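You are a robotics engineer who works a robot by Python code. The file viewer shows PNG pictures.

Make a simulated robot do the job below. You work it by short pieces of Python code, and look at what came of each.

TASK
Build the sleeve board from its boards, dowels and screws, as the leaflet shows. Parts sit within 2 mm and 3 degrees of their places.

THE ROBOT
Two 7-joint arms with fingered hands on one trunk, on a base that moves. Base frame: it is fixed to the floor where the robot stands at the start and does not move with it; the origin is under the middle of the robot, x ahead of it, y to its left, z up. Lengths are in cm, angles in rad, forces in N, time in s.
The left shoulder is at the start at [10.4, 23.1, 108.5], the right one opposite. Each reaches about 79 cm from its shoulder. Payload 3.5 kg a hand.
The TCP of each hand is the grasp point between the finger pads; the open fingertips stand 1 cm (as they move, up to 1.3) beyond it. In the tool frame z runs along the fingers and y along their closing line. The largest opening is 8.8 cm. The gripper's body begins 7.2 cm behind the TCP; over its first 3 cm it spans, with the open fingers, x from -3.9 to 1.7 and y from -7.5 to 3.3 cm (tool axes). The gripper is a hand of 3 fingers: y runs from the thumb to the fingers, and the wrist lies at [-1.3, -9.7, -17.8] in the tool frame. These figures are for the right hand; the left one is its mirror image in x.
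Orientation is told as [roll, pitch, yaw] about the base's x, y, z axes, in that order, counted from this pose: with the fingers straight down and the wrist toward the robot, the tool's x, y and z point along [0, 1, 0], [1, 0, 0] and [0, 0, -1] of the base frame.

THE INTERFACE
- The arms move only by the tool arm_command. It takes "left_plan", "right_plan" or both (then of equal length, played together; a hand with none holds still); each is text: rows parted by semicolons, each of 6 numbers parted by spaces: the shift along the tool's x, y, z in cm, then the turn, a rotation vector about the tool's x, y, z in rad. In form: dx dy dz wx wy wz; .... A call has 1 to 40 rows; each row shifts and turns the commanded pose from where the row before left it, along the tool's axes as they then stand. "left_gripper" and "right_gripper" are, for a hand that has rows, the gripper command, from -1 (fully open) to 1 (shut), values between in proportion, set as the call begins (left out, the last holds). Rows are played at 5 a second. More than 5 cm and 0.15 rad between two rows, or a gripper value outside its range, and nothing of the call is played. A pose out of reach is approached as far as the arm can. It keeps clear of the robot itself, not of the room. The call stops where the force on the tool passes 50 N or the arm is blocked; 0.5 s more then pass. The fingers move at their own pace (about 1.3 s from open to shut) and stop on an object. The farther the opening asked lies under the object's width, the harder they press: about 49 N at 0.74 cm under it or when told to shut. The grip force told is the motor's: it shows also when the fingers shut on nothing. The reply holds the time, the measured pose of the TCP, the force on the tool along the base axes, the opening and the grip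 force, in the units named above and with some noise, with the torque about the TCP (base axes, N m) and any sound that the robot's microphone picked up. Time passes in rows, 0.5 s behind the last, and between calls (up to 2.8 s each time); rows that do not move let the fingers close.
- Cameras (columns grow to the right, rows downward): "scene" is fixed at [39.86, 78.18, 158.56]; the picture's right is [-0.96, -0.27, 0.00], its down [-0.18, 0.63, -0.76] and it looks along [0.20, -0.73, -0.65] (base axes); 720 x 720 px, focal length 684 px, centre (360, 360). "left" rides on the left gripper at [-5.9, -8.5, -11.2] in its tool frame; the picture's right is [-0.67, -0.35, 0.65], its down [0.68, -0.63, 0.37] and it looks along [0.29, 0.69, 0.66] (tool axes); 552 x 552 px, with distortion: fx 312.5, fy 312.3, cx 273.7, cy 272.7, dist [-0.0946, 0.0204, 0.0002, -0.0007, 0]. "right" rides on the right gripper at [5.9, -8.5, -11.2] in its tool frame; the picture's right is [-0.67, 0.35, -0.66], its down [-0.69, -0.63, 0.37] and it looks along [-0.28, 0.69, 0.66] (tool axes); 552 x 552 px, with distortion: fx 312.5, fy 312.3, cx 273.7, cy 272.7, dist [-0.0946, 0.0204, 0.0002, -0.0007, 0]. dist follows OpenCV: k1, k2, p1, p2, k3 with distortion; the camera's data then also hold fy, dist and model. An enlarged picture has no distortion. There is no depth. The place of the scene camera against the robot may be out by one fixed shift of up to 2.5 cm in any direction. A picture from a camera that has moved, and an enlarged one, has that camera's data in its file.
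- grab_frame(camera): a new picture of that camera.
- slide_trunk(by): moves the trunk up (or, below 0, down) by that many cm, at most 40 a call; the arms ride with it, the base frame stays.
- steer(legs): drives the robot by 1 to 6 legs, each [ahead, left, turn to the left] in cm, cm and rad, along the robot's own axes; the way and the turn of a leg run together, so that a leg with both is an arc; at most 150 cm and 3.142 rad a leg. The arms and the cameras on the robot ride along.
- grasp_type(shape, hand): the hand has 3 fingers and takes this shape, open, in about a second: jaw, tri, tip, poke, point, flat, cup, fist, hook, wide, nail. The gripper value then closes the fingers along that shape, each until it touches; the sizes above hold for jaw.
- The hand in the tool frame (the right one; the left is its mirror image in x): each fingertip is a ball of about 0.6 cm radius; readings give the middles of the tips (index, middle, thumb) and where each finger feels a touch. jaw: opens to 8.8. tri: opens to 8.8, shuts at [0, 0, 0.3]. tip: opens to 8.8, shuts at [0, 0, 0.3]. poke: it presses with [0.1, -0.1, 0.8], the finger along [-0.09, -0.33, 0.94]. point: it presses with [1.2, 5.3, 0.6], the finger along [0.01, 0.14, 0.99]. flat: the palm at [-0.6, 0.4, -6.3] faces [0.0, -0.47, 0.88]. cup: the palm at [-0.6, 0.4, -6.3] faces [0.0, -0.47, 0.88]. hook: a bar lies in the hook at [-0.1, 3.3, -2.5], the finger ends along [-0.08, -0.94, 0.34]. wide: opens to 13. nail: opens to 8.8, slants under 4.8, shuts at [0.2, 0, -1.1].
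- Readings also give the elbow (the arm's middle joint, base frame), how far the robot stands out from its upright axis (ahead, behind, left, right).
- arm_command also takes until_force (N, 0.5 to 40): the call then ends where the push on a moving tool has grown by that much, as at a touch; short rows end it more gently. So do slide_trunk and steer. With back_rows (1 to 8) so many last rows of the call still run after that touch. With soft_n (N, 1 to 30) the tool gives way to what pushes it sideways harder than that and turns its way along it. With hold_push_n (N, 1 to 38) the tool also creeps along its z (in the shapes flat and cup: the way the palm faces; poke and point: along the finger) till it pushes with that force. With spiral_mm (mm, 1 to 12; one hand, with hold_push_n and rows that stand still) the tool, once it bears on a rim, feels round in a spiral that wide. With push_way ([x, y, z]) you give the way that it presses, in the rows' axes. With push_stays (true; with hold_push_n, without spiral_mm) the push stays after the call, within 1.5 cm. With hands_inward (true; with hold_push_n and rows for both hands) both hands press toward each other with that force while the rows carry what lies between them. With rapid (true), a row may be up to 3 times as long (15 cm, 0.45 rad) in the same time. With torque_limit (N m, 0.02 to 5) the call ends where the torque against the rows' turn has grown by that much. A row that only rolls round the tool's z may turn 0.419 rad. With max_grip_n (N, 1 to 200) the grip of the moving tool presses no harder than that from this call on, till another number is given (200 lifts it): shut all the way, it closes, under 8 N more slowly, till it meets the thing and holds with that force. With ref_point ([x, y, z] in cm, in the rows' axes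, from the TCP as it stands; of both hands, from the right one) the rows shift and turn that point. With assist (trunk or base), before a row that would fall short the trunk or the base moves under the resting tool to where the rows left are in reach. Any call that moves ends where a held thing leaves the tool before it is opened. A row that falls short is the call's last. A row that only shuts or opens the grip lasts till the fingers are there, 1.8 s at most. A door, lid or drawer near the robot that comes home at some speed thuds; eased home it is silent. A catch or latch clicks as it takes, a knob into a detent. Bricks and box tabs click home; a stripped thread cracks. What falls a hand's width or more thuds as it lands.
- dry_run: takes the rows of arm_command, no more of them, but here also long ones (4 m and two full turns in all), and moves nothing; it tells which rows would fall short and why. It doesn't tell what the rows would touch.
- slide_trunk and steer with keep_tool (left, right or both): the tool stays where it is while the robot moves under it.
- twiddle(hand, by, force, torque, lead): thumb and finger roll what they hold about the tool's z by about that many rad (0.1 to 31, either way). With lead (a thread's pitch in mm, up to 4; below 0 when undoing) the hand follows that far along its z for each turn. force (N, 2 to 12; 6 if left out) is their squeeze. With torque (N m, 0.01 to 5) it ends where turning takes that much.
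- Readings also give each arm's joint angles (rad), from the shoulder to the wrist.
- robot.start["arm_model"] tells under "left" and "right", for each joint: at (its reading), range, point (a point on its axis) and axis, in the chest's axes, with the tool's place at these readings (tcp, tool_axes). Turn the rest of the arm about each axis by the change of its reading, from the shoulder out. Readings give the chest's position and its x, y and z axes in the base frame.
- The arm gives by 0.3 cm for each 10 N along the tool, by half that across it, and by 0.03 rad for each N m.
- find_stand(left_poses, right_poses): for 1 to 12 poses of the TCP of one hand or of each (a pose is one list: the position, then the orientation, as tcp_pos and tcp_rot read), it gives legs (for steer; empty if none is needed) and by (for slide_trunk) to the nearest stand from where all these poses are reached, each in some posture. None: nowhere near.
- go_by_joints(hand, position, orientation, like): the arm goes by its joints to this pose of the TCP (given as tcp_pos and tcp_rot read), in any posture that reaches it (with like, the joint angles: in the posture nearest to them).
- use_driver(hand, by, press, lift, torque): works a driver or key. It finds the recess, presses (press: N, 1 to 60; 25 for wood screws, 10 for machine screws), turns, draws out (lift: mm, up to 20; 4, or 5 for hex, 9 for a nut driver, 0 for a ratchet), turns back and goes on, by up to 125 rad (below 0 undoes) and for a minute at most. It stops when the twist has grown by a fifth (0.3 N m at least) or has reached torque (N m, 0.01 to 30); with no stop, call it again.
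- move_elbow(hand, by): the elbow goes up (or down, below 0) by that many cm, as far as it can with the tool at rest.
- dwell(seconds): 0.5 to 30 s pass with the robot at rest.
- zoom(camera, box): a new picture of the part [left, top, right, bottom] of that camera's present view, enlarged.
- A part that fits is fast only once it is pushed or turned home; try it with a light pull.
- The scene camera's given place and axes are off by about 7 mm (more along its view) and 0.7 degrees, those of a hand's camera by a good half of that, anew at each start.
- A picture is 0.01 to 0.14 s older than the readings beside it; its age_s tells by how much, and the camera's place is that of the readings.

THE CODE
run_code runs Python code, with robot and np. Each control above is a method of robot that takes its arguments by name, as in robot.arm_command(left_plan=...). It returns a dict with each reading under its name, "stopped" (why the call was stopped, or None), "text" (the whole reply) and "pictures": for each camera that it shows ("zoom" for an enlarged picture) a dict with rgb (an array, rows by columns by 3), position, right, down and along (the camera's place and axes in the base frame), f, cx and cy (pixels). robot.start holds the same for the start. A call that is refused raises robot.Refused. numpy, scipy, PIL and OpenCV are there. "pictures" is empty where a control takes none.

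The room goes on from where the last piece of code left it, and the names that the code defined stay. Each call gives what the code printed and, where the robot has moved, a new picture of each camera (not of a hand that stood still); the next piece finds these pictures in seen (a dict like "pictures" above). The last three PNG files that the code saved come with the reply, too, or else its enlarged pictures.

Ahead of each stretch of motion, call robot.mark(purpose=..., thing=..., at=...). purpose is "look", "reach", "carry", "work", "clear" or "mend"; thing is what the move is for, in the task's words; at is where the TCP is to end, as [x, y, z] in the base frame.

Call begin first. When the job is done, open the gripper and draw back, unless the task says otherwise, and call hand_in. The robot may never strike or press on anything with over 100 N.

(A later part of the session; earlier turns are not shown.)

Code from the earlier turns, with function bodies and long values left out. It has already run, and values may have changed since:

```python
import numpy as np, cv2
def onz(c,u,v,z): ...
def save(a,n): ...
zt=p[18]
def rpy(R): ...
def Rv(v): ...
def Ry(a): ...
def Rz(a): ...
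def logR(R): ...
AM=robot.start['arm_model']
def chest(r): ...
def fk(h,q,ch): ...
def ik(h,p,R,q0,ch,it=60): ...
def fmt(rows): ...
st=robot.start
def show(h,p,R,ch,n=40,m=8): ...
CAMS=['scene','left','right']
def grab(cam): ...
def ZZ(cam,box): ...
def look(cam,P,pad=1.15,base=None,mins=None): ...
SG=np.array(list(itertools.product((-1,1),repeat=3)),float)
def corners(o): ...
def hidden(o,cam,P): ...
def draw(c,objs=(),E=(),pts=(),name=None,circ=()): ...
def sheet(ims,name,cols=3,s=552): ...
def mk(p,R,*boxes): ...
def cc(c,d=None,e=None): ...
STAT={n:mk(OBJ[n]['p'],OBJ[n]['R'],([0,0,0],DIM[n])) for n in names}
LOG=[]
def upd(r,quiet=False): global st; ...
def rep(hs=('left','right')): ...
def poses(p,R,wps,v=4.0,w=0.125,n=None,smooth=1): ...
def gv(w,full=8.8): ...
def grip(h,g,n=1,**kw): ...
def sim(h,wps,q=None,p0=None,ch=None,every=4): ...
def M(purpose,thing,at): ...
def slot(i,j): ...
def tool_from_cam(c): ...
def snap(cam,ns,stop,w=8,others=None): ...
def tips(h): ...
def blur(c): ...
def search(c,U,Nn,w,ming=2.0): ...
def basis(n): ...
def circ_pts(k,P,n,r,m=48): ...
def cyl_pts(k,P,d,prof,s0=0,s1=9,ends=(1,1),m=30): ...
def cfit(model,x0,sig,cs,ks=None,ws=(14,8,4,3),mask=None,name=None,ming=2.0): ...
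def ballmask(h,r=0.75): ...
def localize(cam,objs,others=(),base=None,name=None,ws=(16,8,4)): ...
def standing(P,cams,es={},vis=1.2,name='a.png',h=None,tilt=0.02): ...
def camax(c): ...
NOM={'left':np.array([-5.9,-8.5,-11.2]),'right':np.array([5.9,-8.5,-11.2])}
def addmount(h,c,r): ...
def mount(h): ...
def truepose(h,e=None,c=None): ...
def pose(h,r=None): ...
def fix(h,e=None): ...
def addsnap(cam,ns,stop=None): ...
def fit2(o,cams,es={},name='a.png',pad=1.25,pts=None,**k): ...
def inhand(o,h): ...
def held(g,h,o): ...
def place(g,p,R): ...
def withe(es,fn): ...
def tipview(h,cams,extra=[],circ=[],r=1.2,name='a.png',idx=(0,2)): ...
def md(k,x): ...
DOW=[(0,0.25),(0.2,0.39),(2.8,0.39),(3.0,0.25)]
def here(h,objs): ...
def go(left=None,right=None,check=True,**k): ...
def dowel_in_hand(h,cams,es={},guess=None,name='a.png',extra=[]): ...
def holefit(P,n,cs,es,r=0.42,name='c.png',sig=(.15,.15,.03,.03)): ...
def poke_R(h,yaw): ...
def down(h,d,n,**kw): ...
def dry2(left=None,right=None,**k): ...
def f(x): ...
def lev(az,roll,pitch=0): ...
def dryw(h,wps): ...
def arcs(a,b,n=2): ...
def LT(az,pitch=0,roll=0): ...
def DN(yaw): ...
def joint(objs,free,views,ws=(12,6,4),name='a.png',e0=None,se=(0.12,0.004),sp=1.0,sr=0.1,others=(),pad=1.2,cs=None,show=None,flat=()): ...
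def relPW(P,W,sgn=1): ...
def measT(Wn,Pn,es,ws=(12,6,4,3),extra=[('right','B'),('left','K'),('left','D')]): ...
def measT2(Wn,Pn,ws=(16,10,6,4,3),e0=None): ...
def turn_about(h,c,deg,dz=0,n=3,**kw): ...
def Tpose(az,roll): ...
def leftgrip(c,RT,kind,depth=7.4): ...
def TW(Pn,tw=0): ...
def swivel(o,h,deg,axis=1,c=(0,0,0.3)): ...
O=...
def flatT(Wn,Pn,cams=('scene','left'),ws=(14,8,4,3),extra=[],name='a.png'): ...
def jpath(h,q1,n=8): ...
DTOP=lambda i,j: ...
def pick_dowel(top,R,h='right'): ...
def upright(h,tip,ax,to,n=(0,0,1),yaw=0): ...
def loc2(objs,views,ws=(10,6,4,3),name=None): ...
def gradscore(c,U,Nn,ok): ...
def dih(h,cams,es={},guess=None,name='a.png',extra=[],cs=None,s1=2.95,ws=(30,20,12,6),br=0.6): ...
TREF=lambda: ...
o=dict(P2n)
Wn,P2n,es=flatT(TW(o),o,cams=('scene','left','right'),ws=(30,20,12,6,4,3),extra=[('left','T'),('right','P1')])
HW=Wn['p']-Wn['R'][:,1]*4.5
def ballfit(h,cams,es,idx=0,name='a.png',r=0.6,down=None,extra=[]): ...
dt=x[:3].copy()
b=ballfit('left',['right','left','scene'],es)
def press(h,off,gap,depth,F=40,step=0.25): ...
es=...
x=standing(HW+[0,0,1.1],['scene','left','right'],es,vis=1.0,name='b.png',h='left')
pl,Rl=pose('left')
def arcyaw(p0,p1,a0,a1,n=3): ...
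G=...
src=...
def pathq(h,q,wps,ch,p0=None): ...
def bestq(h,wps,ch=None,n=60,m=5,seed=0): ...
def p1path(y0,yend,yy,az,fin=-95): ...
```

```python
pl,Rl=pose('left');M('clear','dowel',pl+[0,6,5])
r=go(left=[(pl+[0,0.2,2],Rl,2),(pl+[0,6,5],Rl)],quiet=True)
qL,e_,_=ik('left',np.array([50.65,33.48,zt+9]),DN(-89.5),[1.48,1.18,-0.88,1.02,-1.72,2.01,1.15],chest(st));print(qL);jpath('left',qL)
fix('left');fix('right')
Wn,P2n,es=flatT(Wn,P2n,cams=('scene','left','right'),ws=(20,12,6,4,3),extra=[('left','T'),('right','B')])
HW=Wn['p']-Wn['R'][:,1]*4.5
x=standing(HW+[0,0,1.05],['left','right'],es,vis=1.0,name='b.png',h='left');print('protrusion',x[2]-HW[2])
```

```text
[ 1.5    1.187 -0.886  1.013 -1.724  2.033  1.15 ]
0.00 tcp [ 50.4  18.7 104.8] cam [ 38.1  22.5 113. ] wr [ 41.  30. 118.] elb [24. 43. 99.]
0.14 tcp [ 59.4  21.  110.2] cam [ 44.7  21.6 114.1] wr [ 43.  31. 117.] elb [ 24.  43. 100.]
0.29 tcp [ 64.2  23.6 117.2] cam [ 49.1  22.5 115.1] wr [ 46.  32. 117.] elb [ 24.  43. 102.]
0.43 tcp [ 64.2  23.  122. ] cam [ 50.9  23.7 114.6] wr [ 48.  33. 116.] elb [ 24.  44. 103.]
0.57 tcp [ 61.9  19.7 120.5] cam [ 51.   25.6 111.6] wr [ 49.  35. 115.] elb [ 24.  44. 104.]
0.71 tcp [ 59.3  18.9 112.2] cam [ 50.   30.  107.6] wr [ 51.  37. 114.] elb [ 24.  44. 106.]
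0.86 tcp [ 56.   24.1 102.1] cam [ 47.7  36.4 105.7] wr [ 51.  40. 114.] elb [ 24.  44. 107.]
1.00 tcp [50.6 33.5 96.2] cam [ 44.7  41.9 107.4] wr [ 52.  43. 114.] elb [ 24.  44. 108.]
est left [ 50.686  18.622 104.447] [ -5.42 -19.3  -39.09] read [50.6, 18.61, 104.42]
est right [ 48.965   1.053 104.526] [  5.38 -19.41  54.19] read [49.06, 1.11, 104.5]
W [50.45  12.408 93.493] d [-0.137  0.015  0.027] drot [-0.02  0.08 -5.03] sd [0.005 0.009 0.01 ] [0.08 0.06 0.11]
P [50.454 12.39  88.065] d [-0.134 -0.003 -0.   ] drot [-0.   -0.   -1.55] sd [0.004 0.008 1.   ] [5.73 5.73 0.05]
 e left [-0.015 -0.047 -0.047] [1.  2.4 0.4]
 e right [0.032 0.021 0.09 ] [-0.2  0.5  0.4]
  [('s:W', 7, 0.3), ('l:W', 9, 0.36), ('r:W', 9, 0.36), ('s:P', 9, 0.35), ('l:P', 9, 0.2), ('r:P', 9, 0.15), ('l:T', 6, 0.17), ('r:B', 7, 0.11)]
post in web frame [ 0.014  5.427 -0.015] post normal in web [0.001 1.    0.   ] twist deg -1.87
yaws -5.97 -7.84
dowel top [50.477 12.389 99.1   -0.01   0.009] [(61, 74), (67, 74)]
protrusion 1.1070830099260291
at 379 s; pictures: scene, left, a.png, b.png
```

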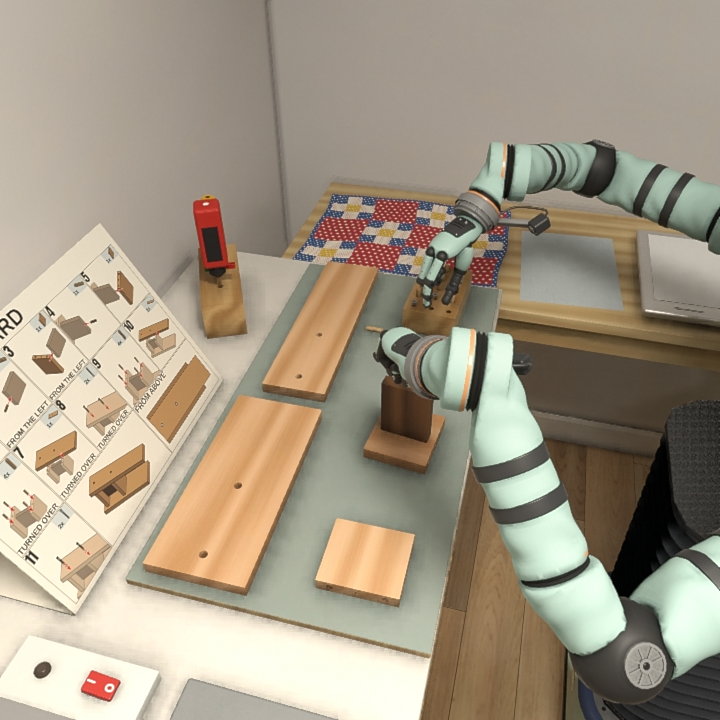

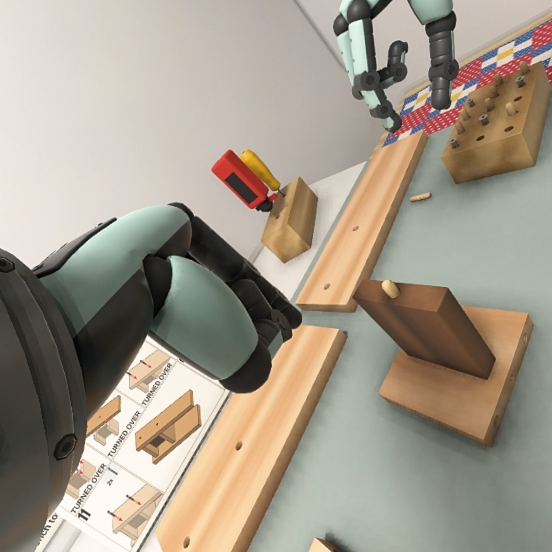

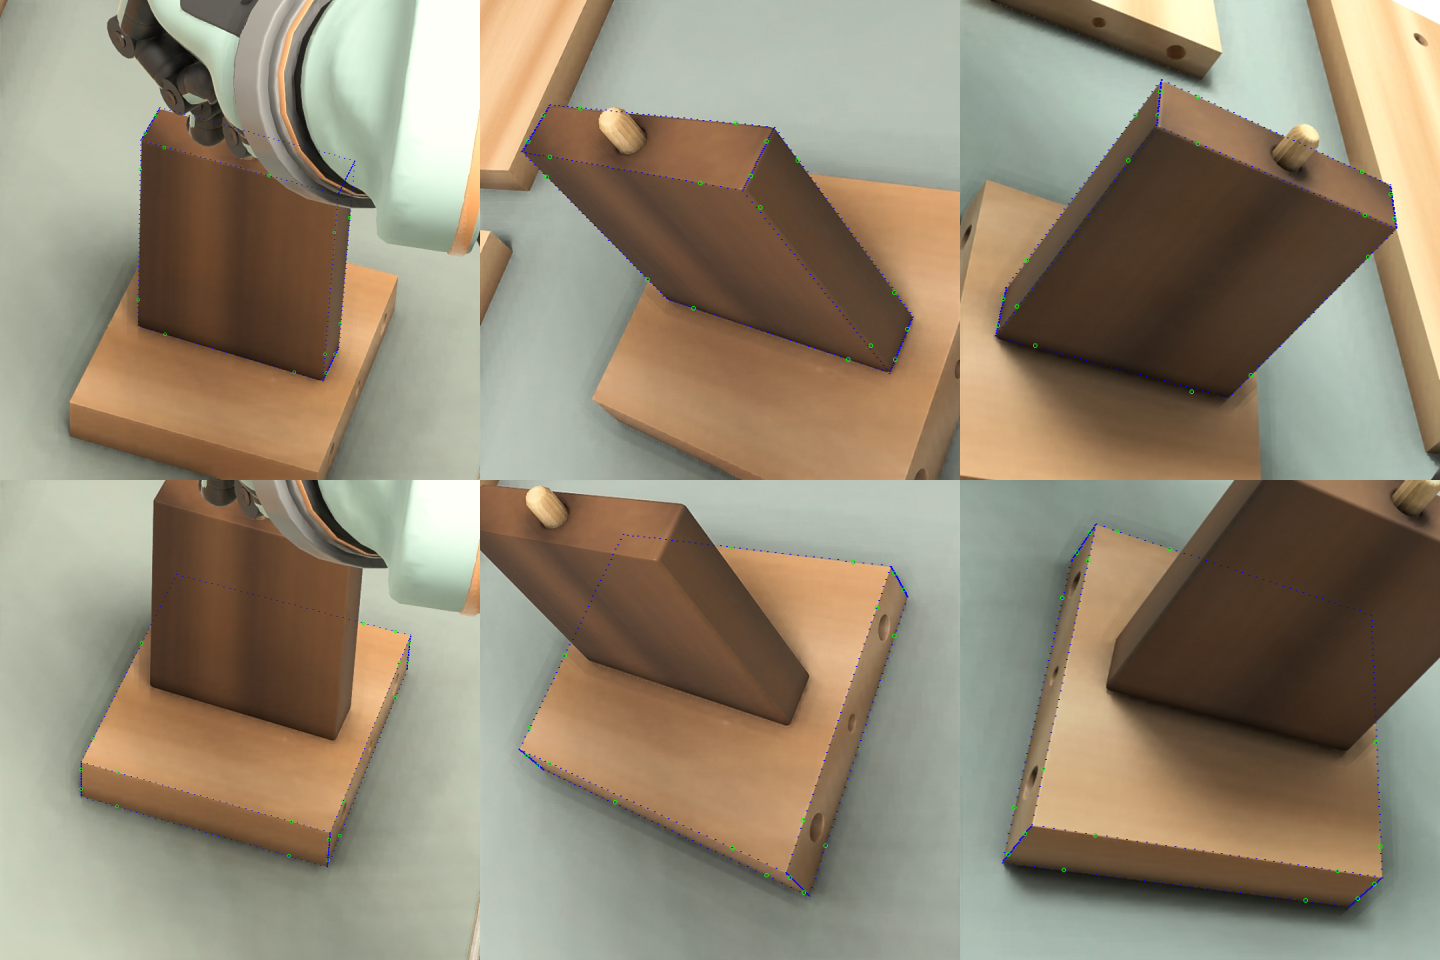

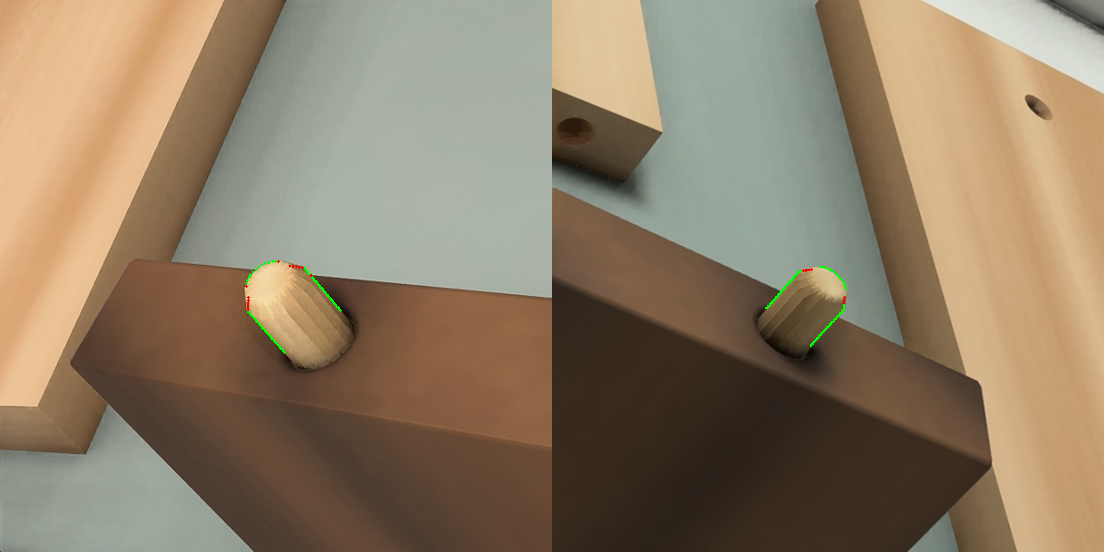

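```python
M('reach','second post',[50.65,33.48,zt+1.35])
r=upd(robot.go_by_joints(hand='left',position=[50.65,33.48,zt+7],orientation=list(rpy(DN(-89.5))),like=list(qL)),True)
r=upd(robot.grasp_type(shape='wide',hand='left'),True);rep(('left',));print(st['left_fingertips'])
e=here('left',[STAT['P1'],STAT['B'],P2n])
sheet([draw(grab('left'),[STAT['P1']]),draw(look('scene',corners(STAT['P1']),2.0),[STAT['P1']])],'a.png',2)
```

```text
Traceback (most recent call last):
  File "code140", line 2, in <module>
    r=upd(robot.go_by_joints(hand='left',position=[50.65,33.48,zt+7],orientation=list(rpy(DN(-89.5))),like=list(qL)),True)
          ~~~~~~~~~~~~~~~~~~^^^^^^^^^^^^^^^^^^^^^^^^^^^^^^^^^^^^^^^^^^^^^^^^^^^^^^^^^^^^^^^^^^^^^^^^^^^^^^^^^^^^^^^^
Refused: it found no way there; nothing moved
at 379 s; pictures: scene
```

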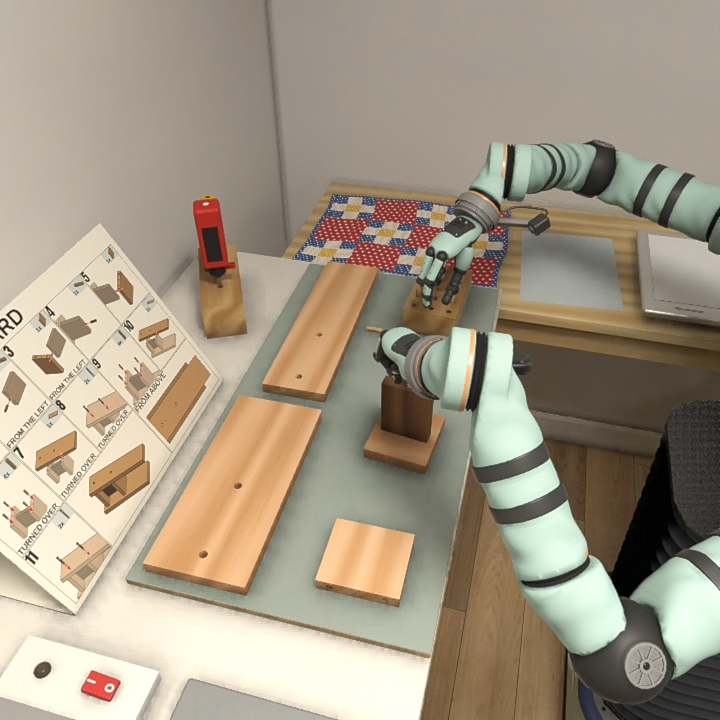

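```python
ch=chest(st);q0=np.array(st['left_joint angles'])
qL,_,_=ik('left',np.array([50.65,33.48,zt+8]),DN(-89.5),[1.75,1.26,-1.45,1.02,-1.3,1.75,1.15],ch);print(qL)
def pathdev(qs):
    out=[]
    for a,b in zip(qs[:-1],qs[1:]):
        P=np.array([fk('left',a+t*(b-a),ch)[0] for t in np.linspace(0,1,11)]);d=P[-1]-P[0];d/=np.linalg.norm(d);out.append((np.linalg.norm((P-P[0])-np.outer((P-P[0])@d,d),axis=1).max().round(1),P[:,2].min().round(1),np.linalg.norm(np.diff(P,axis=0),axis=1).sum().round(1)))
    return out
print(pathdev([q0,qL]))
for qm in ([1.55,1.3,-1.2,1.5,0.2,0.2,0.9],[1.6,1.4,-1.4,1.5,0.2,0.2,0.9],[1.5,1.35,-1.2,1.6,0.6,0.2,0.9],[1.5,1.35,-1.2,1.6,-0.3,0.2,0.9]):
    qm=np.array(qm);p,R,pts,_=fk('left',qm,ch);print(p.round(1),(p+R@NOM['left']).round(1),pts[3].round(),pathdev([q0,qm,qL]))
```

```text
[ 1.743  1.264 -1.442  1.03  -1.27   1.787  1.137]
[(np.float64(18.3), np.float64(95.2), np.float64(55.7))]
[ 62.8  20.5 106.4] [ 48.8  25.9 103.5] [ 22.  46. 109.] [(np.float64(2.9), np.float64(104.8), np.float64(18.3)), (np.float64(3.3), np.float64(95.2), np.float64(23.0))]
[ 62.6  27.1 101.1] [ 47.9  31.3 100.1] [ 20.  48. 111.] [(np.float64(6.5), np.float64(101.1), np.float64(22.1)), (np.float64(3.7), np.float64(95.2), np.float64(18.4))]
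[ 59.9  19.4 105.3] [ 45.6  24.5 104.5] [ 20.  47. 109.] [(np.float64(2.5), np.float64(104.8), np.float64(14.5)), (np.float64(2.8), np.float64(95.2), np.float64(22.8))]
[ 61.1  21.6 102.6] [48.2 29.1 99.5] [ 20.  47. 109.] [(np.float64(7.7), np.float64(102.6), np.float64(23.1)), (np.float64(3.1), np.float64(94.9), np.float64(19.2))]
at 379 s; pictures: none, as the robot has not moved
```

```python
qm=np.array([1.5,1.35,-1.2,1.6,0.3,0.3,0.9]);p,R,_,_=fk('left',qm,ch);print(p)
r=upd(robot.go_by_joints(hand='left',position=list(p),orientation=list(rpy(R)),like=list(qm)),True);rep(('left',))
r=upd(robot.go_by_joints(hand='left',position=[50.65,33.48,zt+7],orientation=list(rpy(DN(-89.5))),like=list(qL)),True)
r=upd(robot.grasp_type(shape='wide',hand='left'),True);rep(('left',));print(st['left_fingertips'])
e=here('left',[STAT['P1'],STAT['B'],P2n])
sheet([draw(grab('left'),[STAT['P1']]),draw(look('scene',corners(STAT['P1']),2.0),[STAT['P1']])],'a.png',2)
```

```text
[ 58.901  18.604 104.765]
t 381.3 stopped: None
  left [58.9, 18.76, 104.73] [ 27.8 -50.4 -70.1] F [0.4, -0.3, 0.7] M [0.02, 0.02, -0.04] w 0.0 gf 0.0 elb [19.77, 47.51, 109.25] q [ 1.52  1.37 -1.21  1.62  0.32  0.29  0.9 ]
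t 384.8 stopped: None
  left [50.64, 33.41, 94.15] [ -0.2  -0.2 -89.3] F [-0.5, -0.4, -0.4] M [-0.01, -0.04, 0.0] w 12.38 gf 0.1 elb [22.55, 44.55, 112.65] q [ 1.73  1.28 -1.46  1.06 -1.24  1.75  1.15]
[[-0.61, 6.89, -1.09], [0.97, 6.41, -0.77], [-0.01, -6.81, -0.91]]
loc left [ 0.025 -0.093 -0.029] [ 0.1  1.9 -1.3] edges [7, 3, 6] med 0.22
est left [50.645 33.468 94.221] [ -0.21  -0.15 -89.28] read [50.64, 33.41, 94.15]
at 385 s; pictures: scene, left, a.png
```

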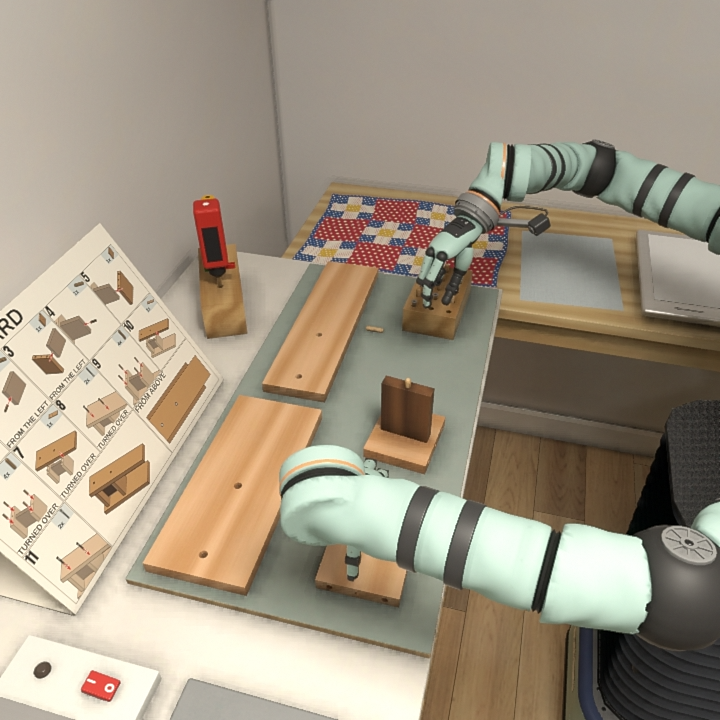

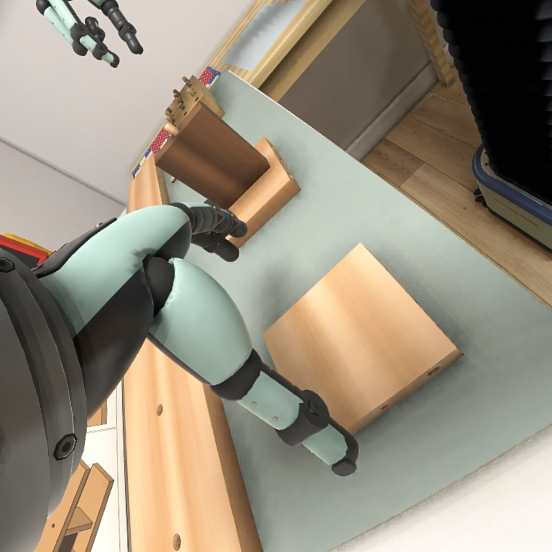

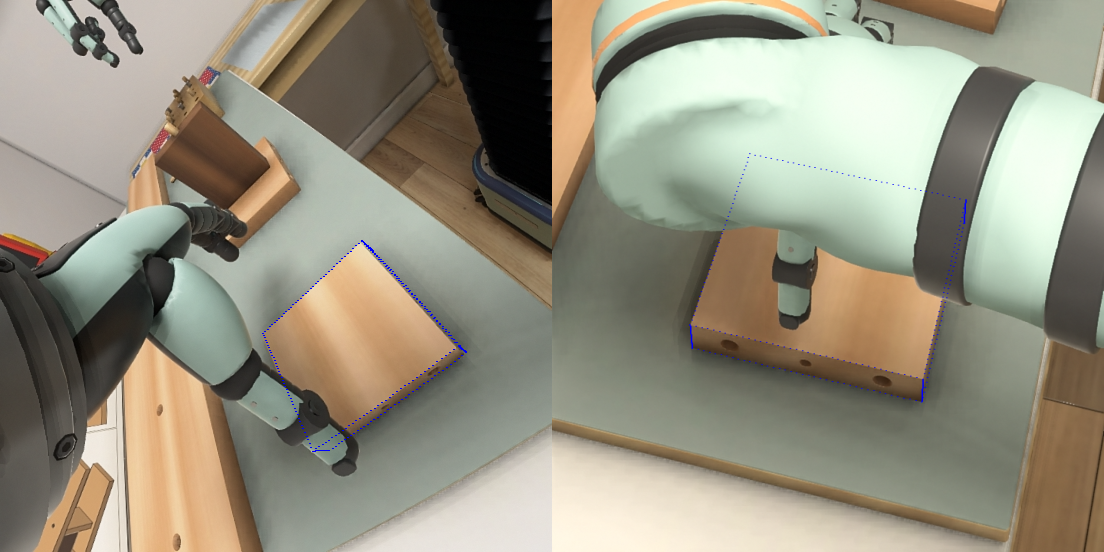

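```python
r=go(left=[([50.65,33.48,zt+2.4],DN(-89.5),2.5),([50.65,33.48,zt+1.35],DN(-89.5),1.0)],lg=gv(11.8,13),until_force=8,quiet=True);print(st['left_tcp_pos'],r['stopped'])
r=grip('left',gv(7.5,13),n=3,max_grip_n=6);print(st['left_touch'])
assert 8.3<st['left_grip_width']<9.3
M('carry','second post (slide a corner over the table edge)',[42.95,28,zt+1.35])
pl,Rl=pose('left')
r=go(left=[([42.95,28.0,pl[2]],DN(-143),1.2)],w=0.09,still=1)
pl,Rl=pose('left')
o=dict(STAT['P1']);o['p']=np.array([pl[0]+0.2,pl[1]+0.2,zt+0.89]);o['R']=Rz(-53)
O,es=joint({'Q':o,'P':P2n,'W':Wn},['Q'],[('scene','Q'),('left','Q'),('right','Q'),('left','P'),('right','P'),('right','W')],ws=(30,16,8,4),flat=('Q',));P1n=O['Q'];print(np.degrees(logR(P1n['R'])))
```

```text
[50.64, 33.45, 88.42] None
t 389.0 stopped: None
  left [50.62, 33.44, 88.47] [  0.2  -0.1 -89.8] F [0.0, 1.0, 0.7] M [0.03, 0.01, 0.0] w 8.27 gf 6.0 elb [22.75, 44.8, 109.99] q [ 1.62  1.26 -1.44  1.08 -1.2   1.63  1.13]
  | left_touch: [[-0.44, 4.42, -0.34], [0.88, 4.39, 0.26], [0.07, -4.57, -0.41]]
  | left joints allow a turn about the tool's z of: [0.698, -1.047]
  tips [[-0.45, 4.91, 0.21], [0.92, 4.78, 0.26], [-0.02, -5.13, 0.06]]
[[-0.44, 4.42, -0.34], [0.88, 4.39, 0.26], [0.07, -4.57, -0.41]]
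Traceback (most recent call last):
  File "code143", line 3, in <module>
    assert 8.3<st['left_grip_width']<9.3
           ^^^^^^^^^^^^^^^^^^^^^^^^^^^^^
AssertionError
at 389 s; pictures: scene, left
```

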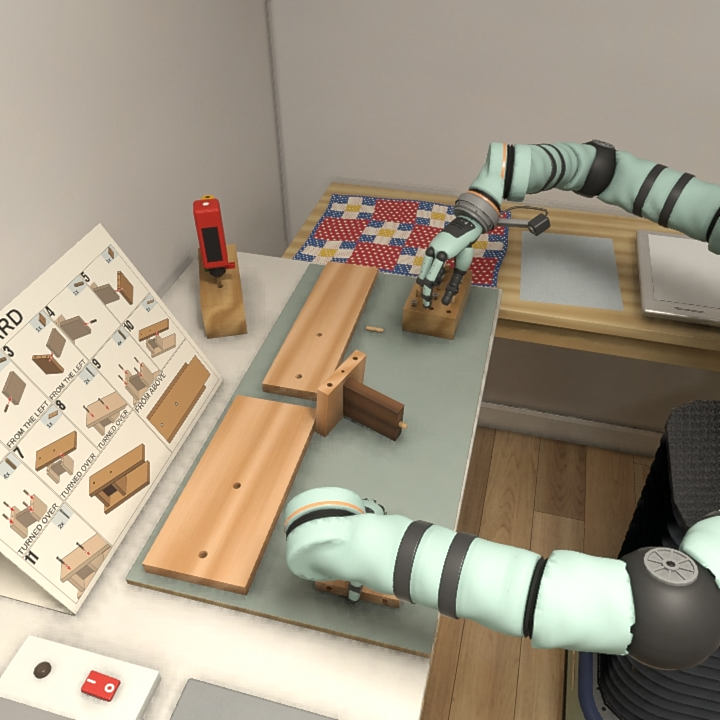

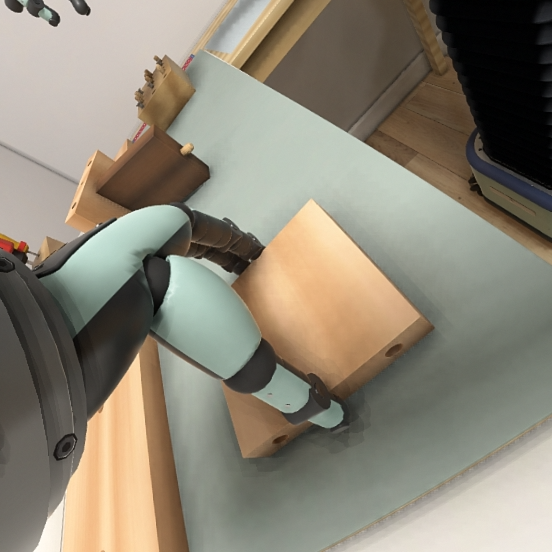

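```python
print([x for l in LOG[-3:] for x in l['text'].split('\n') if 'heard' in x or 'sound' in x])
M('mend','second post (let go until the T is held)',pose('left')[0])
r=grip('left',gv(11.0,13),n=1,max_grip_n=20)
cs0=grab('scene');c1=ZZ('scene',[290,330,430,470]);cr=grab('right');cl=grab('left')
save(c1['rgb'],'a.png');sheet([cl['rgb'],cr['rgb']],'b.png',2)
```

```text
[]
t 390.6 stopped: None
  left [50.62, 33.41, 88.44] [  0.2  -0.1 -89.8] F [0.2, 0.7, -0.4] M [0.01, 0.02, 0.01] w 11.07 gf 0.1 elb [22.75, 44.8, 109.99] q [ 1.62  1.26 -1.44  1.08 -1.2   1.63  1.14]
  | left joints allow a turn about the tool's z of: [0.698, -1.047]
  tips [[-0.54, 6.07, -0.55], [0.9, 6.08, -0.27], [0.01, -6.21, -0.54]]
at 391 s; pictures: scene, left, a.png, b.png
```

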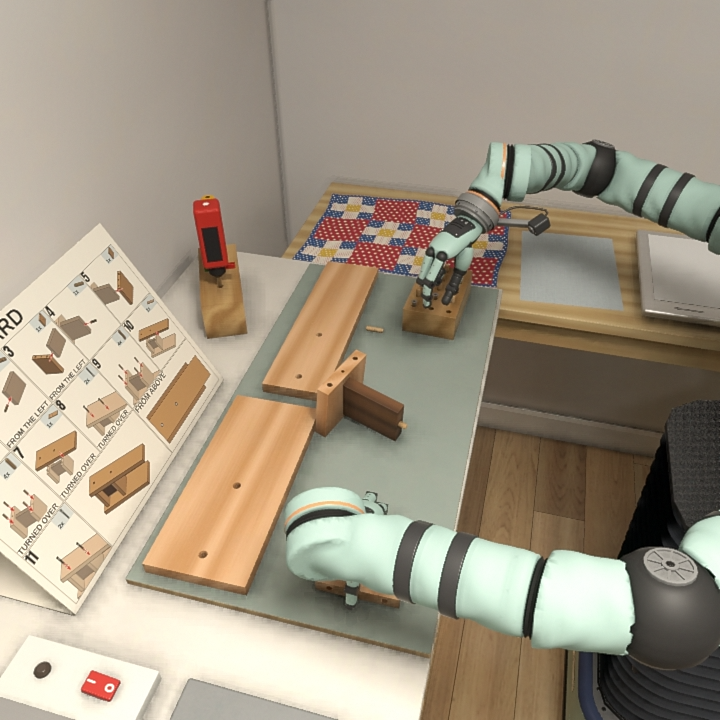

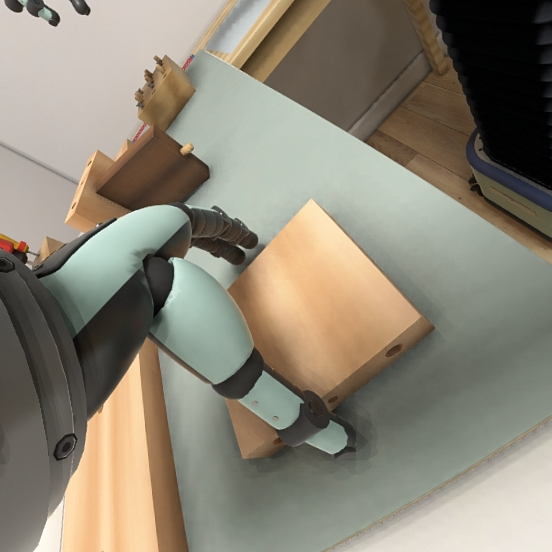

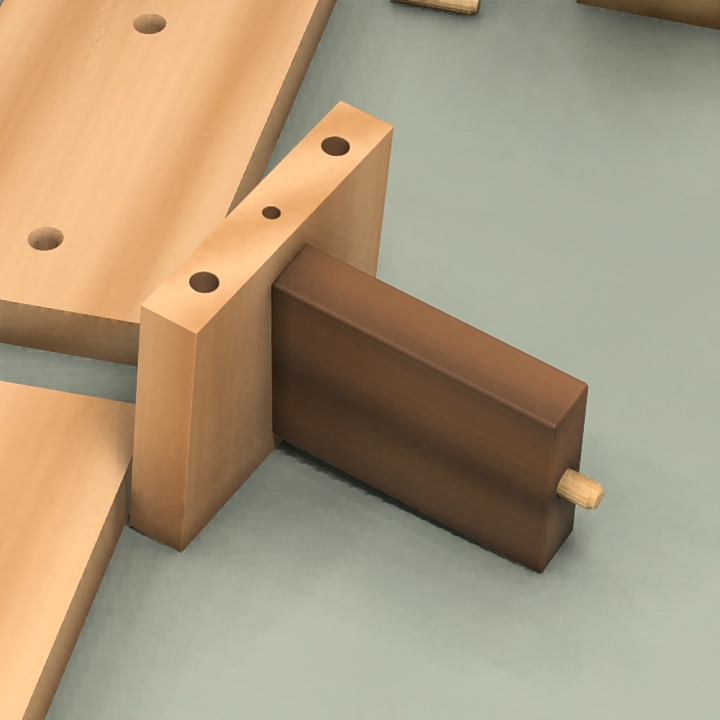

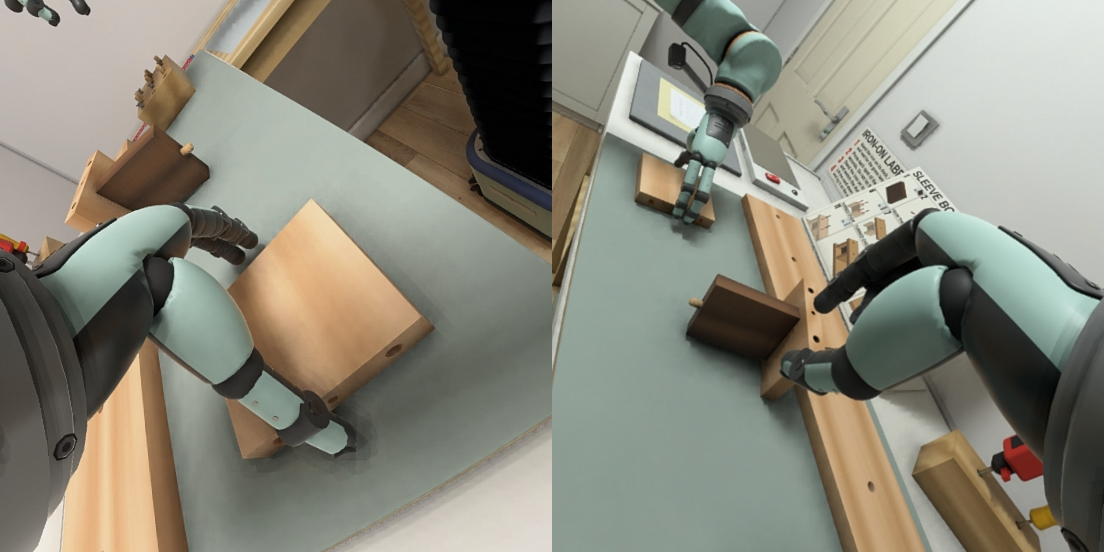

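```python
k=cc(c1);q4=np.array([onz(k,u,v,zt+9) for u,v in ((141,306),(197,332),(393,127),(342,101))]);print(q4)
cen=q4.mean(0);u=(q4[0]+q4[1]-q4[2]-q4[3]);u[2]=0;u/=np.linalg.norm(u);n=np.cross(u,[0,0,1.]);n*=np.sign(n[0])
Q=Rv(np.cross([0,0,1.],-n)*np.radians(6));n=Q@n;v=Q@[0,0,1.];u=np.cross(v,n)
o=dict(P2n);o['R']=np.stack([u,v,n],1);o['p']=cen-v*4.5
O,es=joint({'W':TW(o),'P':o,'B':STAT['B'],'T':STAT['T'],'K':STAT['K1'],'Q':STAT['P1']},['W','P','B','Q','T'],[(c_,n_) for n_ in 'WP' for c_ in CAMS]+[('scene','B'),('right','B'),('scene','T'),('right','T'),('left','K'),('left','Q'),('scene','Q'),('right','Q')],ws=(24,14,8,4,3),flat=('B','Q','T'),show=['W','P'])
relPW(O['P'],O['W']);Wn,P2n=O['W'],O['P'];print(P2n['R'])
ax=-Wn['R'][:,1];HW=Wn['p']+ax*4.5
cs=[look(c_,[HW+ax*0.6+s*1.1 for s in SG],mins=50) for c_ in CAMS];ks=[cc(c_,None,es.get(c_['cam'])) for c_ in cs]
x,info,_=cfit(lambda k,x:cyl_pts(k,x[:3],-ax,DOW,0.05,1.0,(1,0)),HW+ax*1.2,[.2]*3,cs,ks,name='b.png');print('protrusion',(x-HW)@ax,info)
```

```text
[[62.561 14.383 96.175]
 [60.826 14.967 96.175]
 [57.967  5.524 96.175]
 [59.66   4.779 96.175]]
W [55.555 11.312 91.157] d [-0.008 -0.02   0.022] drot [-7.06  2.19 -0.49] sd [0.006 0.011 0.009] [0.11 0.07 0.1 ]
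P [60.723  9.778 91.719] d [0.019 0.001 0.019] drot [-0.03  0.02  0.23] sd [0.006 0.012 0.01 ] [0.06 0.07 0.07]
B [69.882 26.142 88.072] d [ 0.168  0.021 -0.   ] drot [0.   0.   0.68] sd [0.011 0.011 1.   ] [5.73 5.73 0.06]
Q [50.613 33.599 88.063] d [-0.033  0.124 -0.   ] drot [-0.   -0.    0.21] sd [0.009 0.007 1.   ] [5.73 5.73 0.05]
T [ 69.21  -10.161  88.078] d [ 0.026  0.019 -0.   ] drot [-0.    0.    0.17] sd [0.009 0.014 1.   ] [5.73 5.73 0.04]
 e left [ 0.008 -0.019  0.115] [-0.2  0.1 -0.9]
 e right [-0.019  0.003 -0.034] [ 0.5 -0.5  1.2]
  [('s:W', 9, 0.38), ('l:W', 9, 0.67), ('r:W', 9, 0.33), ('s:P', 9, 0.35), ('l:P', 6, 0.36), ('r:P', 9, 0.18), ('s:B', 7, 0.08), ('r:B', 6, 0.2), ('s:T', 8, 0.07), ('r:T', 4, 0.11), ('l:K', 9, 0.5), ('l:Q', 9, 0.17), ('s:Q', 4, 0.34), ('r:Q', 9, 0.19)]
post in web frame [0.002 5.42  0.   ] post normal in web [ 0.001  1.    -0.001] twist deg 7.39
[[ 0.286 -0.1    0.953]
 [ 0.958  0.03  -0.284]
 [-0.001  0.995  0.104]]
protrusion 1.0846959242901704 [(58, 74), (34, 74), (36, 74)]
at 391 s; pictures: a.png, b.png
```

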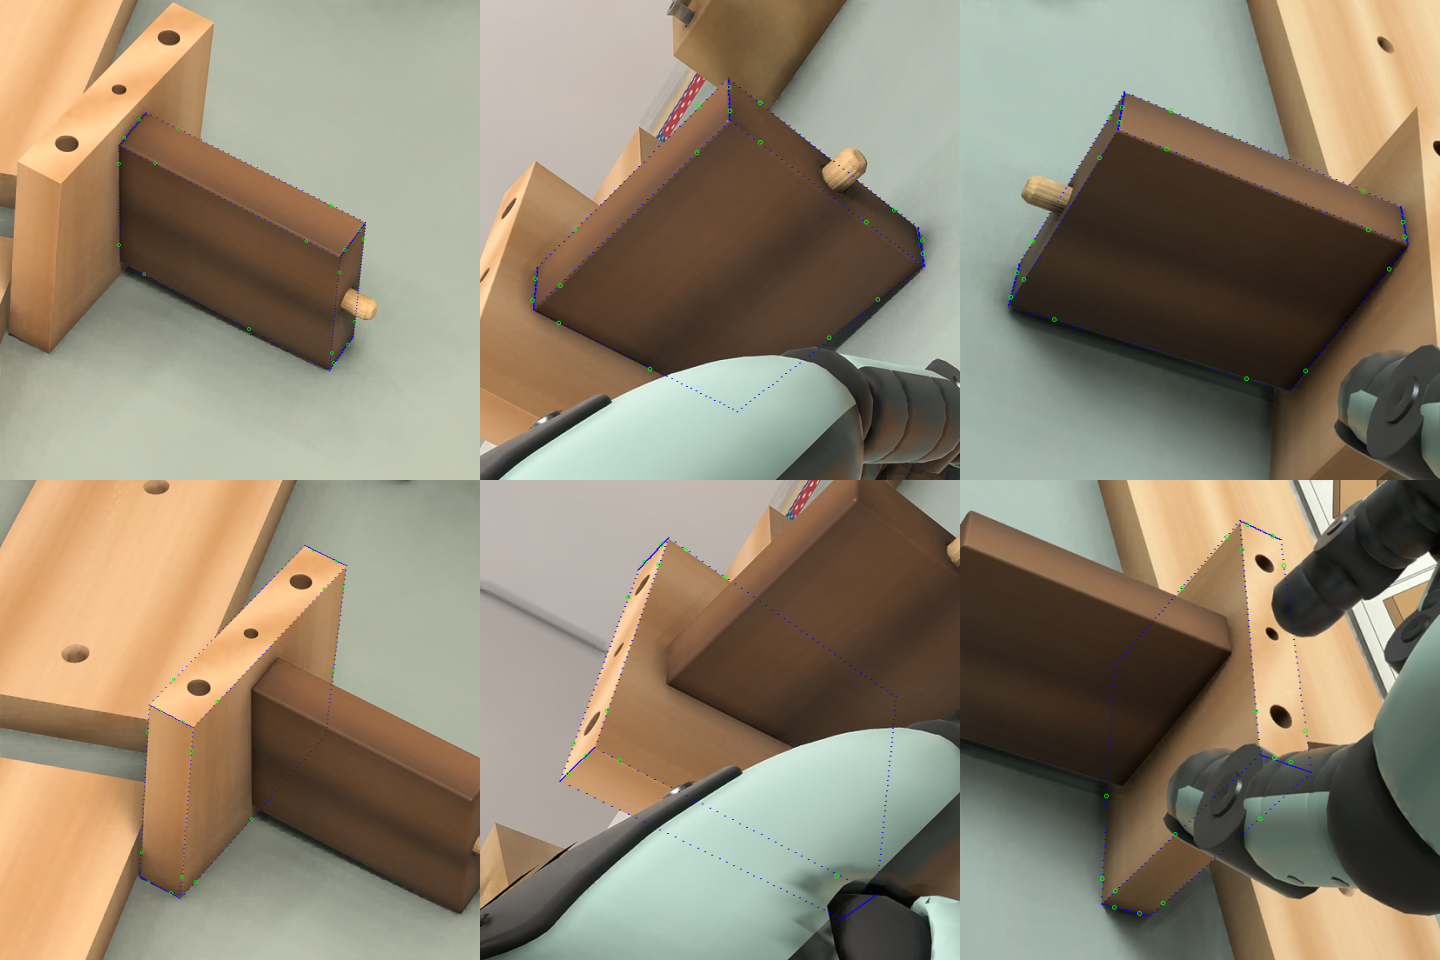

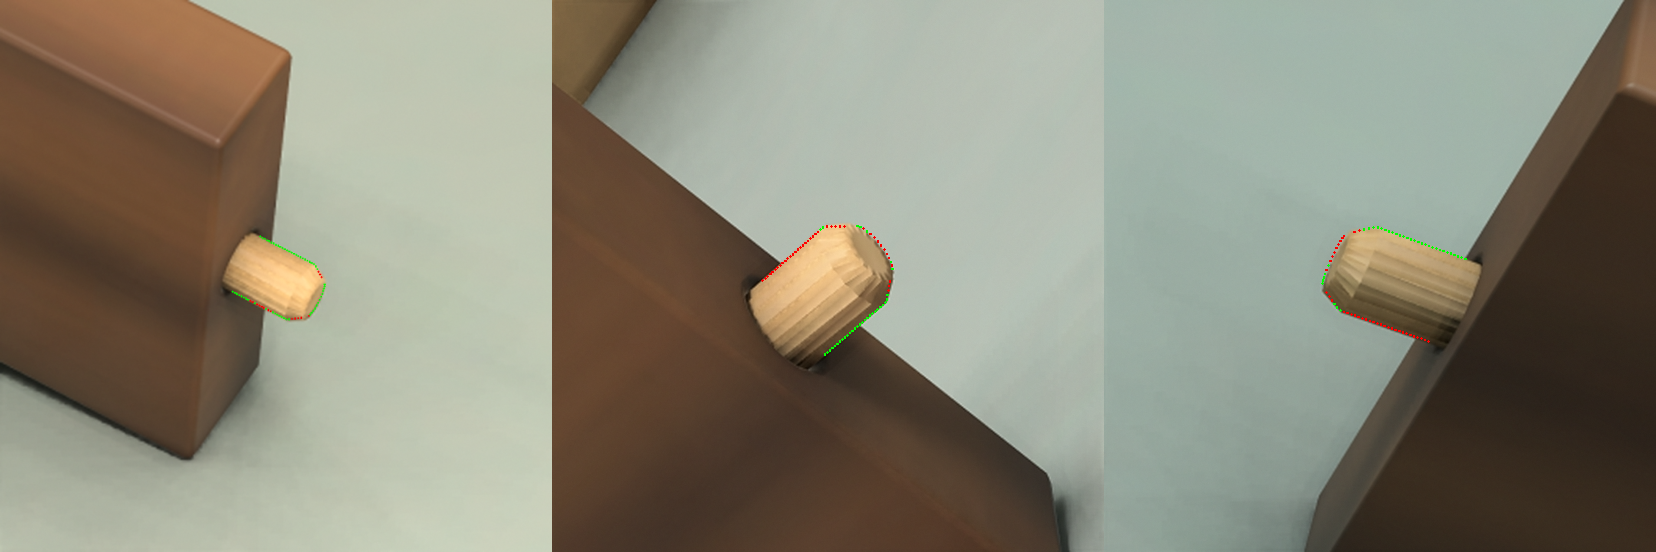

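```python
STAT['B']=O['B'];STAT['T']=O['T'];P1n=O['Q'];STAT['P1']=P1n
def webgrip(W,lean=20,camup=True,along=0.7,back=1.3):
    v,n,u=W['R'].T
    if v[2]<0: v=-v
    z=-v*np.cos(np.radians(lean))+n*np.sin(np.radians(lean));xx=-n*np.cos(np.radians(lean))-v*np.sin(np.radians(lean))
    if not camup: xx=-xx
    R=np.stack([xx,np.cross(z,xx),z],1);return W['p']+n*along+v*back-R@[-0.2,0,0.3]*0,R
def standpose(W,c,az):
    """web upright, post below, its v pointing to azimuth az+180"""
    v=-np.array([np.cos(np.radians(az)),np.sin(np.radians(az)),0]);n=np.array([0,0,-1.]);return np.array([c[0],c[1],zt+6.3]),np.stack([v,n,np.cross(v,n)],1)
for camup in (True,False):
    Gp,GR=webgrip(Wn,camup=camup);g=(GR.T@(Wn['p']-Gp),GR.T@Wn['R'])
    for az in (30,45):
        sp=place(g,*standpose(Wn,[52,8],az));mid=(Gp+[-2,-1.5,5],GR@Rv(logR(GR.T@sp[1])*0.35));mid2=(sp[0]+[0,0,5],GR@Rv(logR(GR.T@sp[1])*0.9))
        RH=DN(0 if camup else 180)@Ry(0)
        w=[(Gp-GR[:,2]*5,GR),(Gp,GR),(Gp+[-1,0,3],GR),mid,mid2,sp]
        print(camup,az,np.degrees(np.linalg.norm(logR(GR.T@sp[1]))).round(),Gp,sp[0],'cam',(sp[0]+sp[1]@NOM['right']).round(1),'wrist',(sp[0]+sp[1]@[-1.3,-9.7,-17.8]).round(1),dryw('right',w)[:120]);bestq('right',w,m=3,n=40)
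print(st['right_joint angles'])
```

```text
True 30 154.0 [56.143 11.313 92.512] [50.874  7.35  92.775] cam [ 39.3  10.5 102.2] wrist [31.2  7.2 97.6] every row is in reach
  marg 0.11 [ 1.84  0.26 -0.98  1.04  1.53 -1.46  0.13] -> [ 0.98 -0.07 -0.69  1.67 -0.1  -1.87  2.9 ] elbmin 84 sing 1.27
  marg 0.10 [ 1.71  0.13 -0.66  1.04  1.32 -1.67  0.1 ] -> [ 0.81 -0.31 -0.49  1.66 -0.46 -1.58  2.56] elbmin 82 sing 1.50
  marg 0.03 [ 1.59 -0.18 -0.08  1.03  0.84 -1.91 -0.1 ] -> [ 0.78 -0.37 -0.44  1.66 -0.55 -1.5   2.48] elbmin 82 sing 1.38
True 45 145.0 [56.143 11.313 92.512] [51.081  7.081 92.775] cam [ 39.1   7.1 102.2] wrist [32.1  1.8 97.6] every row is in reach
  marg 0.31 [ 1.84  0.26 -0.98  1.04  1.53 -1.46  0.13] -> [ 0.96  0.11 -0.68  1.81  0.06 -1.62  2.69] elbmin 83 sing 1.24
  marg 0.22 [ 1.71  0.13 -0.66  1.04  1.32 -1.67  0.1 ] -> [ 0.78 -0.18 -0.45  1.8  -0.19 -1.4   2.28] elbmin 81 sing 1.40
  marg 0.03 [ 1.59 -0.18 -0.08  1.03  0.84 -1.91 -0.1 ] -> [ 0.69 -0.37 -0.32  1.8  -0.32 -1.24  2.03] elbmin 81 sing 1.24
False 30 154.0 [56.143 11.313 92.512] [50.874  7.35  92.775] cam [44.3 -6.3 91.1] wrist [ 41.6  -9.2 100.1] right hand would fall short: row 1, 2, 3, 4, 5 (row 1: the arm would meet the robot's body; short by 4.1 cm and 0.768 ra
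  none
False 45 145.0 [56.143 11.313 92.512] [51.081  7.081 92.775] cam [48.2 -7.8 91.1] wrist [ 46.4 -11.3 100.1] right hand would fall short: row 1, 2, 3, 4, 5, 6 (row 1: the arm would meet the robot's body; short by 4.1 cm and 0.768
  none
[1.684, 0.915, -0.935, 1.703, 1.794, -1.045, 0.555]
at 391 s; pictures: scene
```

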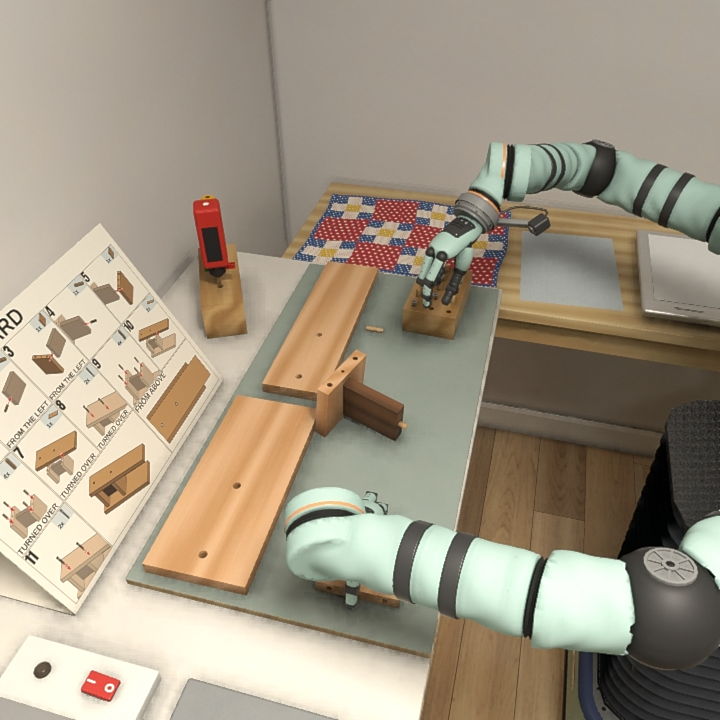

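```python
Gp,GR=webgrip(Wn,camup=True);M('mend','web with its post (stand it up again)',Gp)
r=upd(robot.grasp_type(shape='jaw',hand='right'),True)
r=go(right=[(Gp-GR[:,2]*8+[0,-1,0],GR),(Gp-GR[:,2]*4.2,GR,2)],rg=gv(4.2),max_grip_n=18)
es=loc2({'W':Wn,'P':P2n,'B':STAT['B'],'Q':P1n},[('right','W'),('right','P'),('right','Q'),('right','B')],name='a.png');fix('right',es['right'])
p,R=pose('right');print('web in tool',R.T@(Wn['p']-p),R.T@Wn['R'][:,2])
```

```text
rows 10
t 394.7 stopped: None
  right [54.54, 12.11, 96.13] [-25.9   7.6  72.6] F [0.1, 0.5, -0.9] M [0.0, 0.0, 0.01] w 4.16 gf 0.1 elb [31.32, -17.93, 110.58] q [ 1.93  0.32 -1.2   1.07  1.65 -1.31  0.14]
  | right joints allow a turn about the tool's z of: [1.571, -0.524]
 e right [0.036 0.006 0.08 ] [-3.9  0.7 -0.5]
  [('r:W', 8, 0.58), ('r:P', 8, 0.29), ('r:Q', 8, 0.32), ('r:B', 3, 0.16)]
est right [54.583 12.138 96.18 ] [-26.06   7.52  72.53] read [54.54, 12.11, 96.13]
web in tool [1.16  0.166 5.048] [ 0.001  1.    -0.003]
at 395 s; pictures: scene, right, a.png
```

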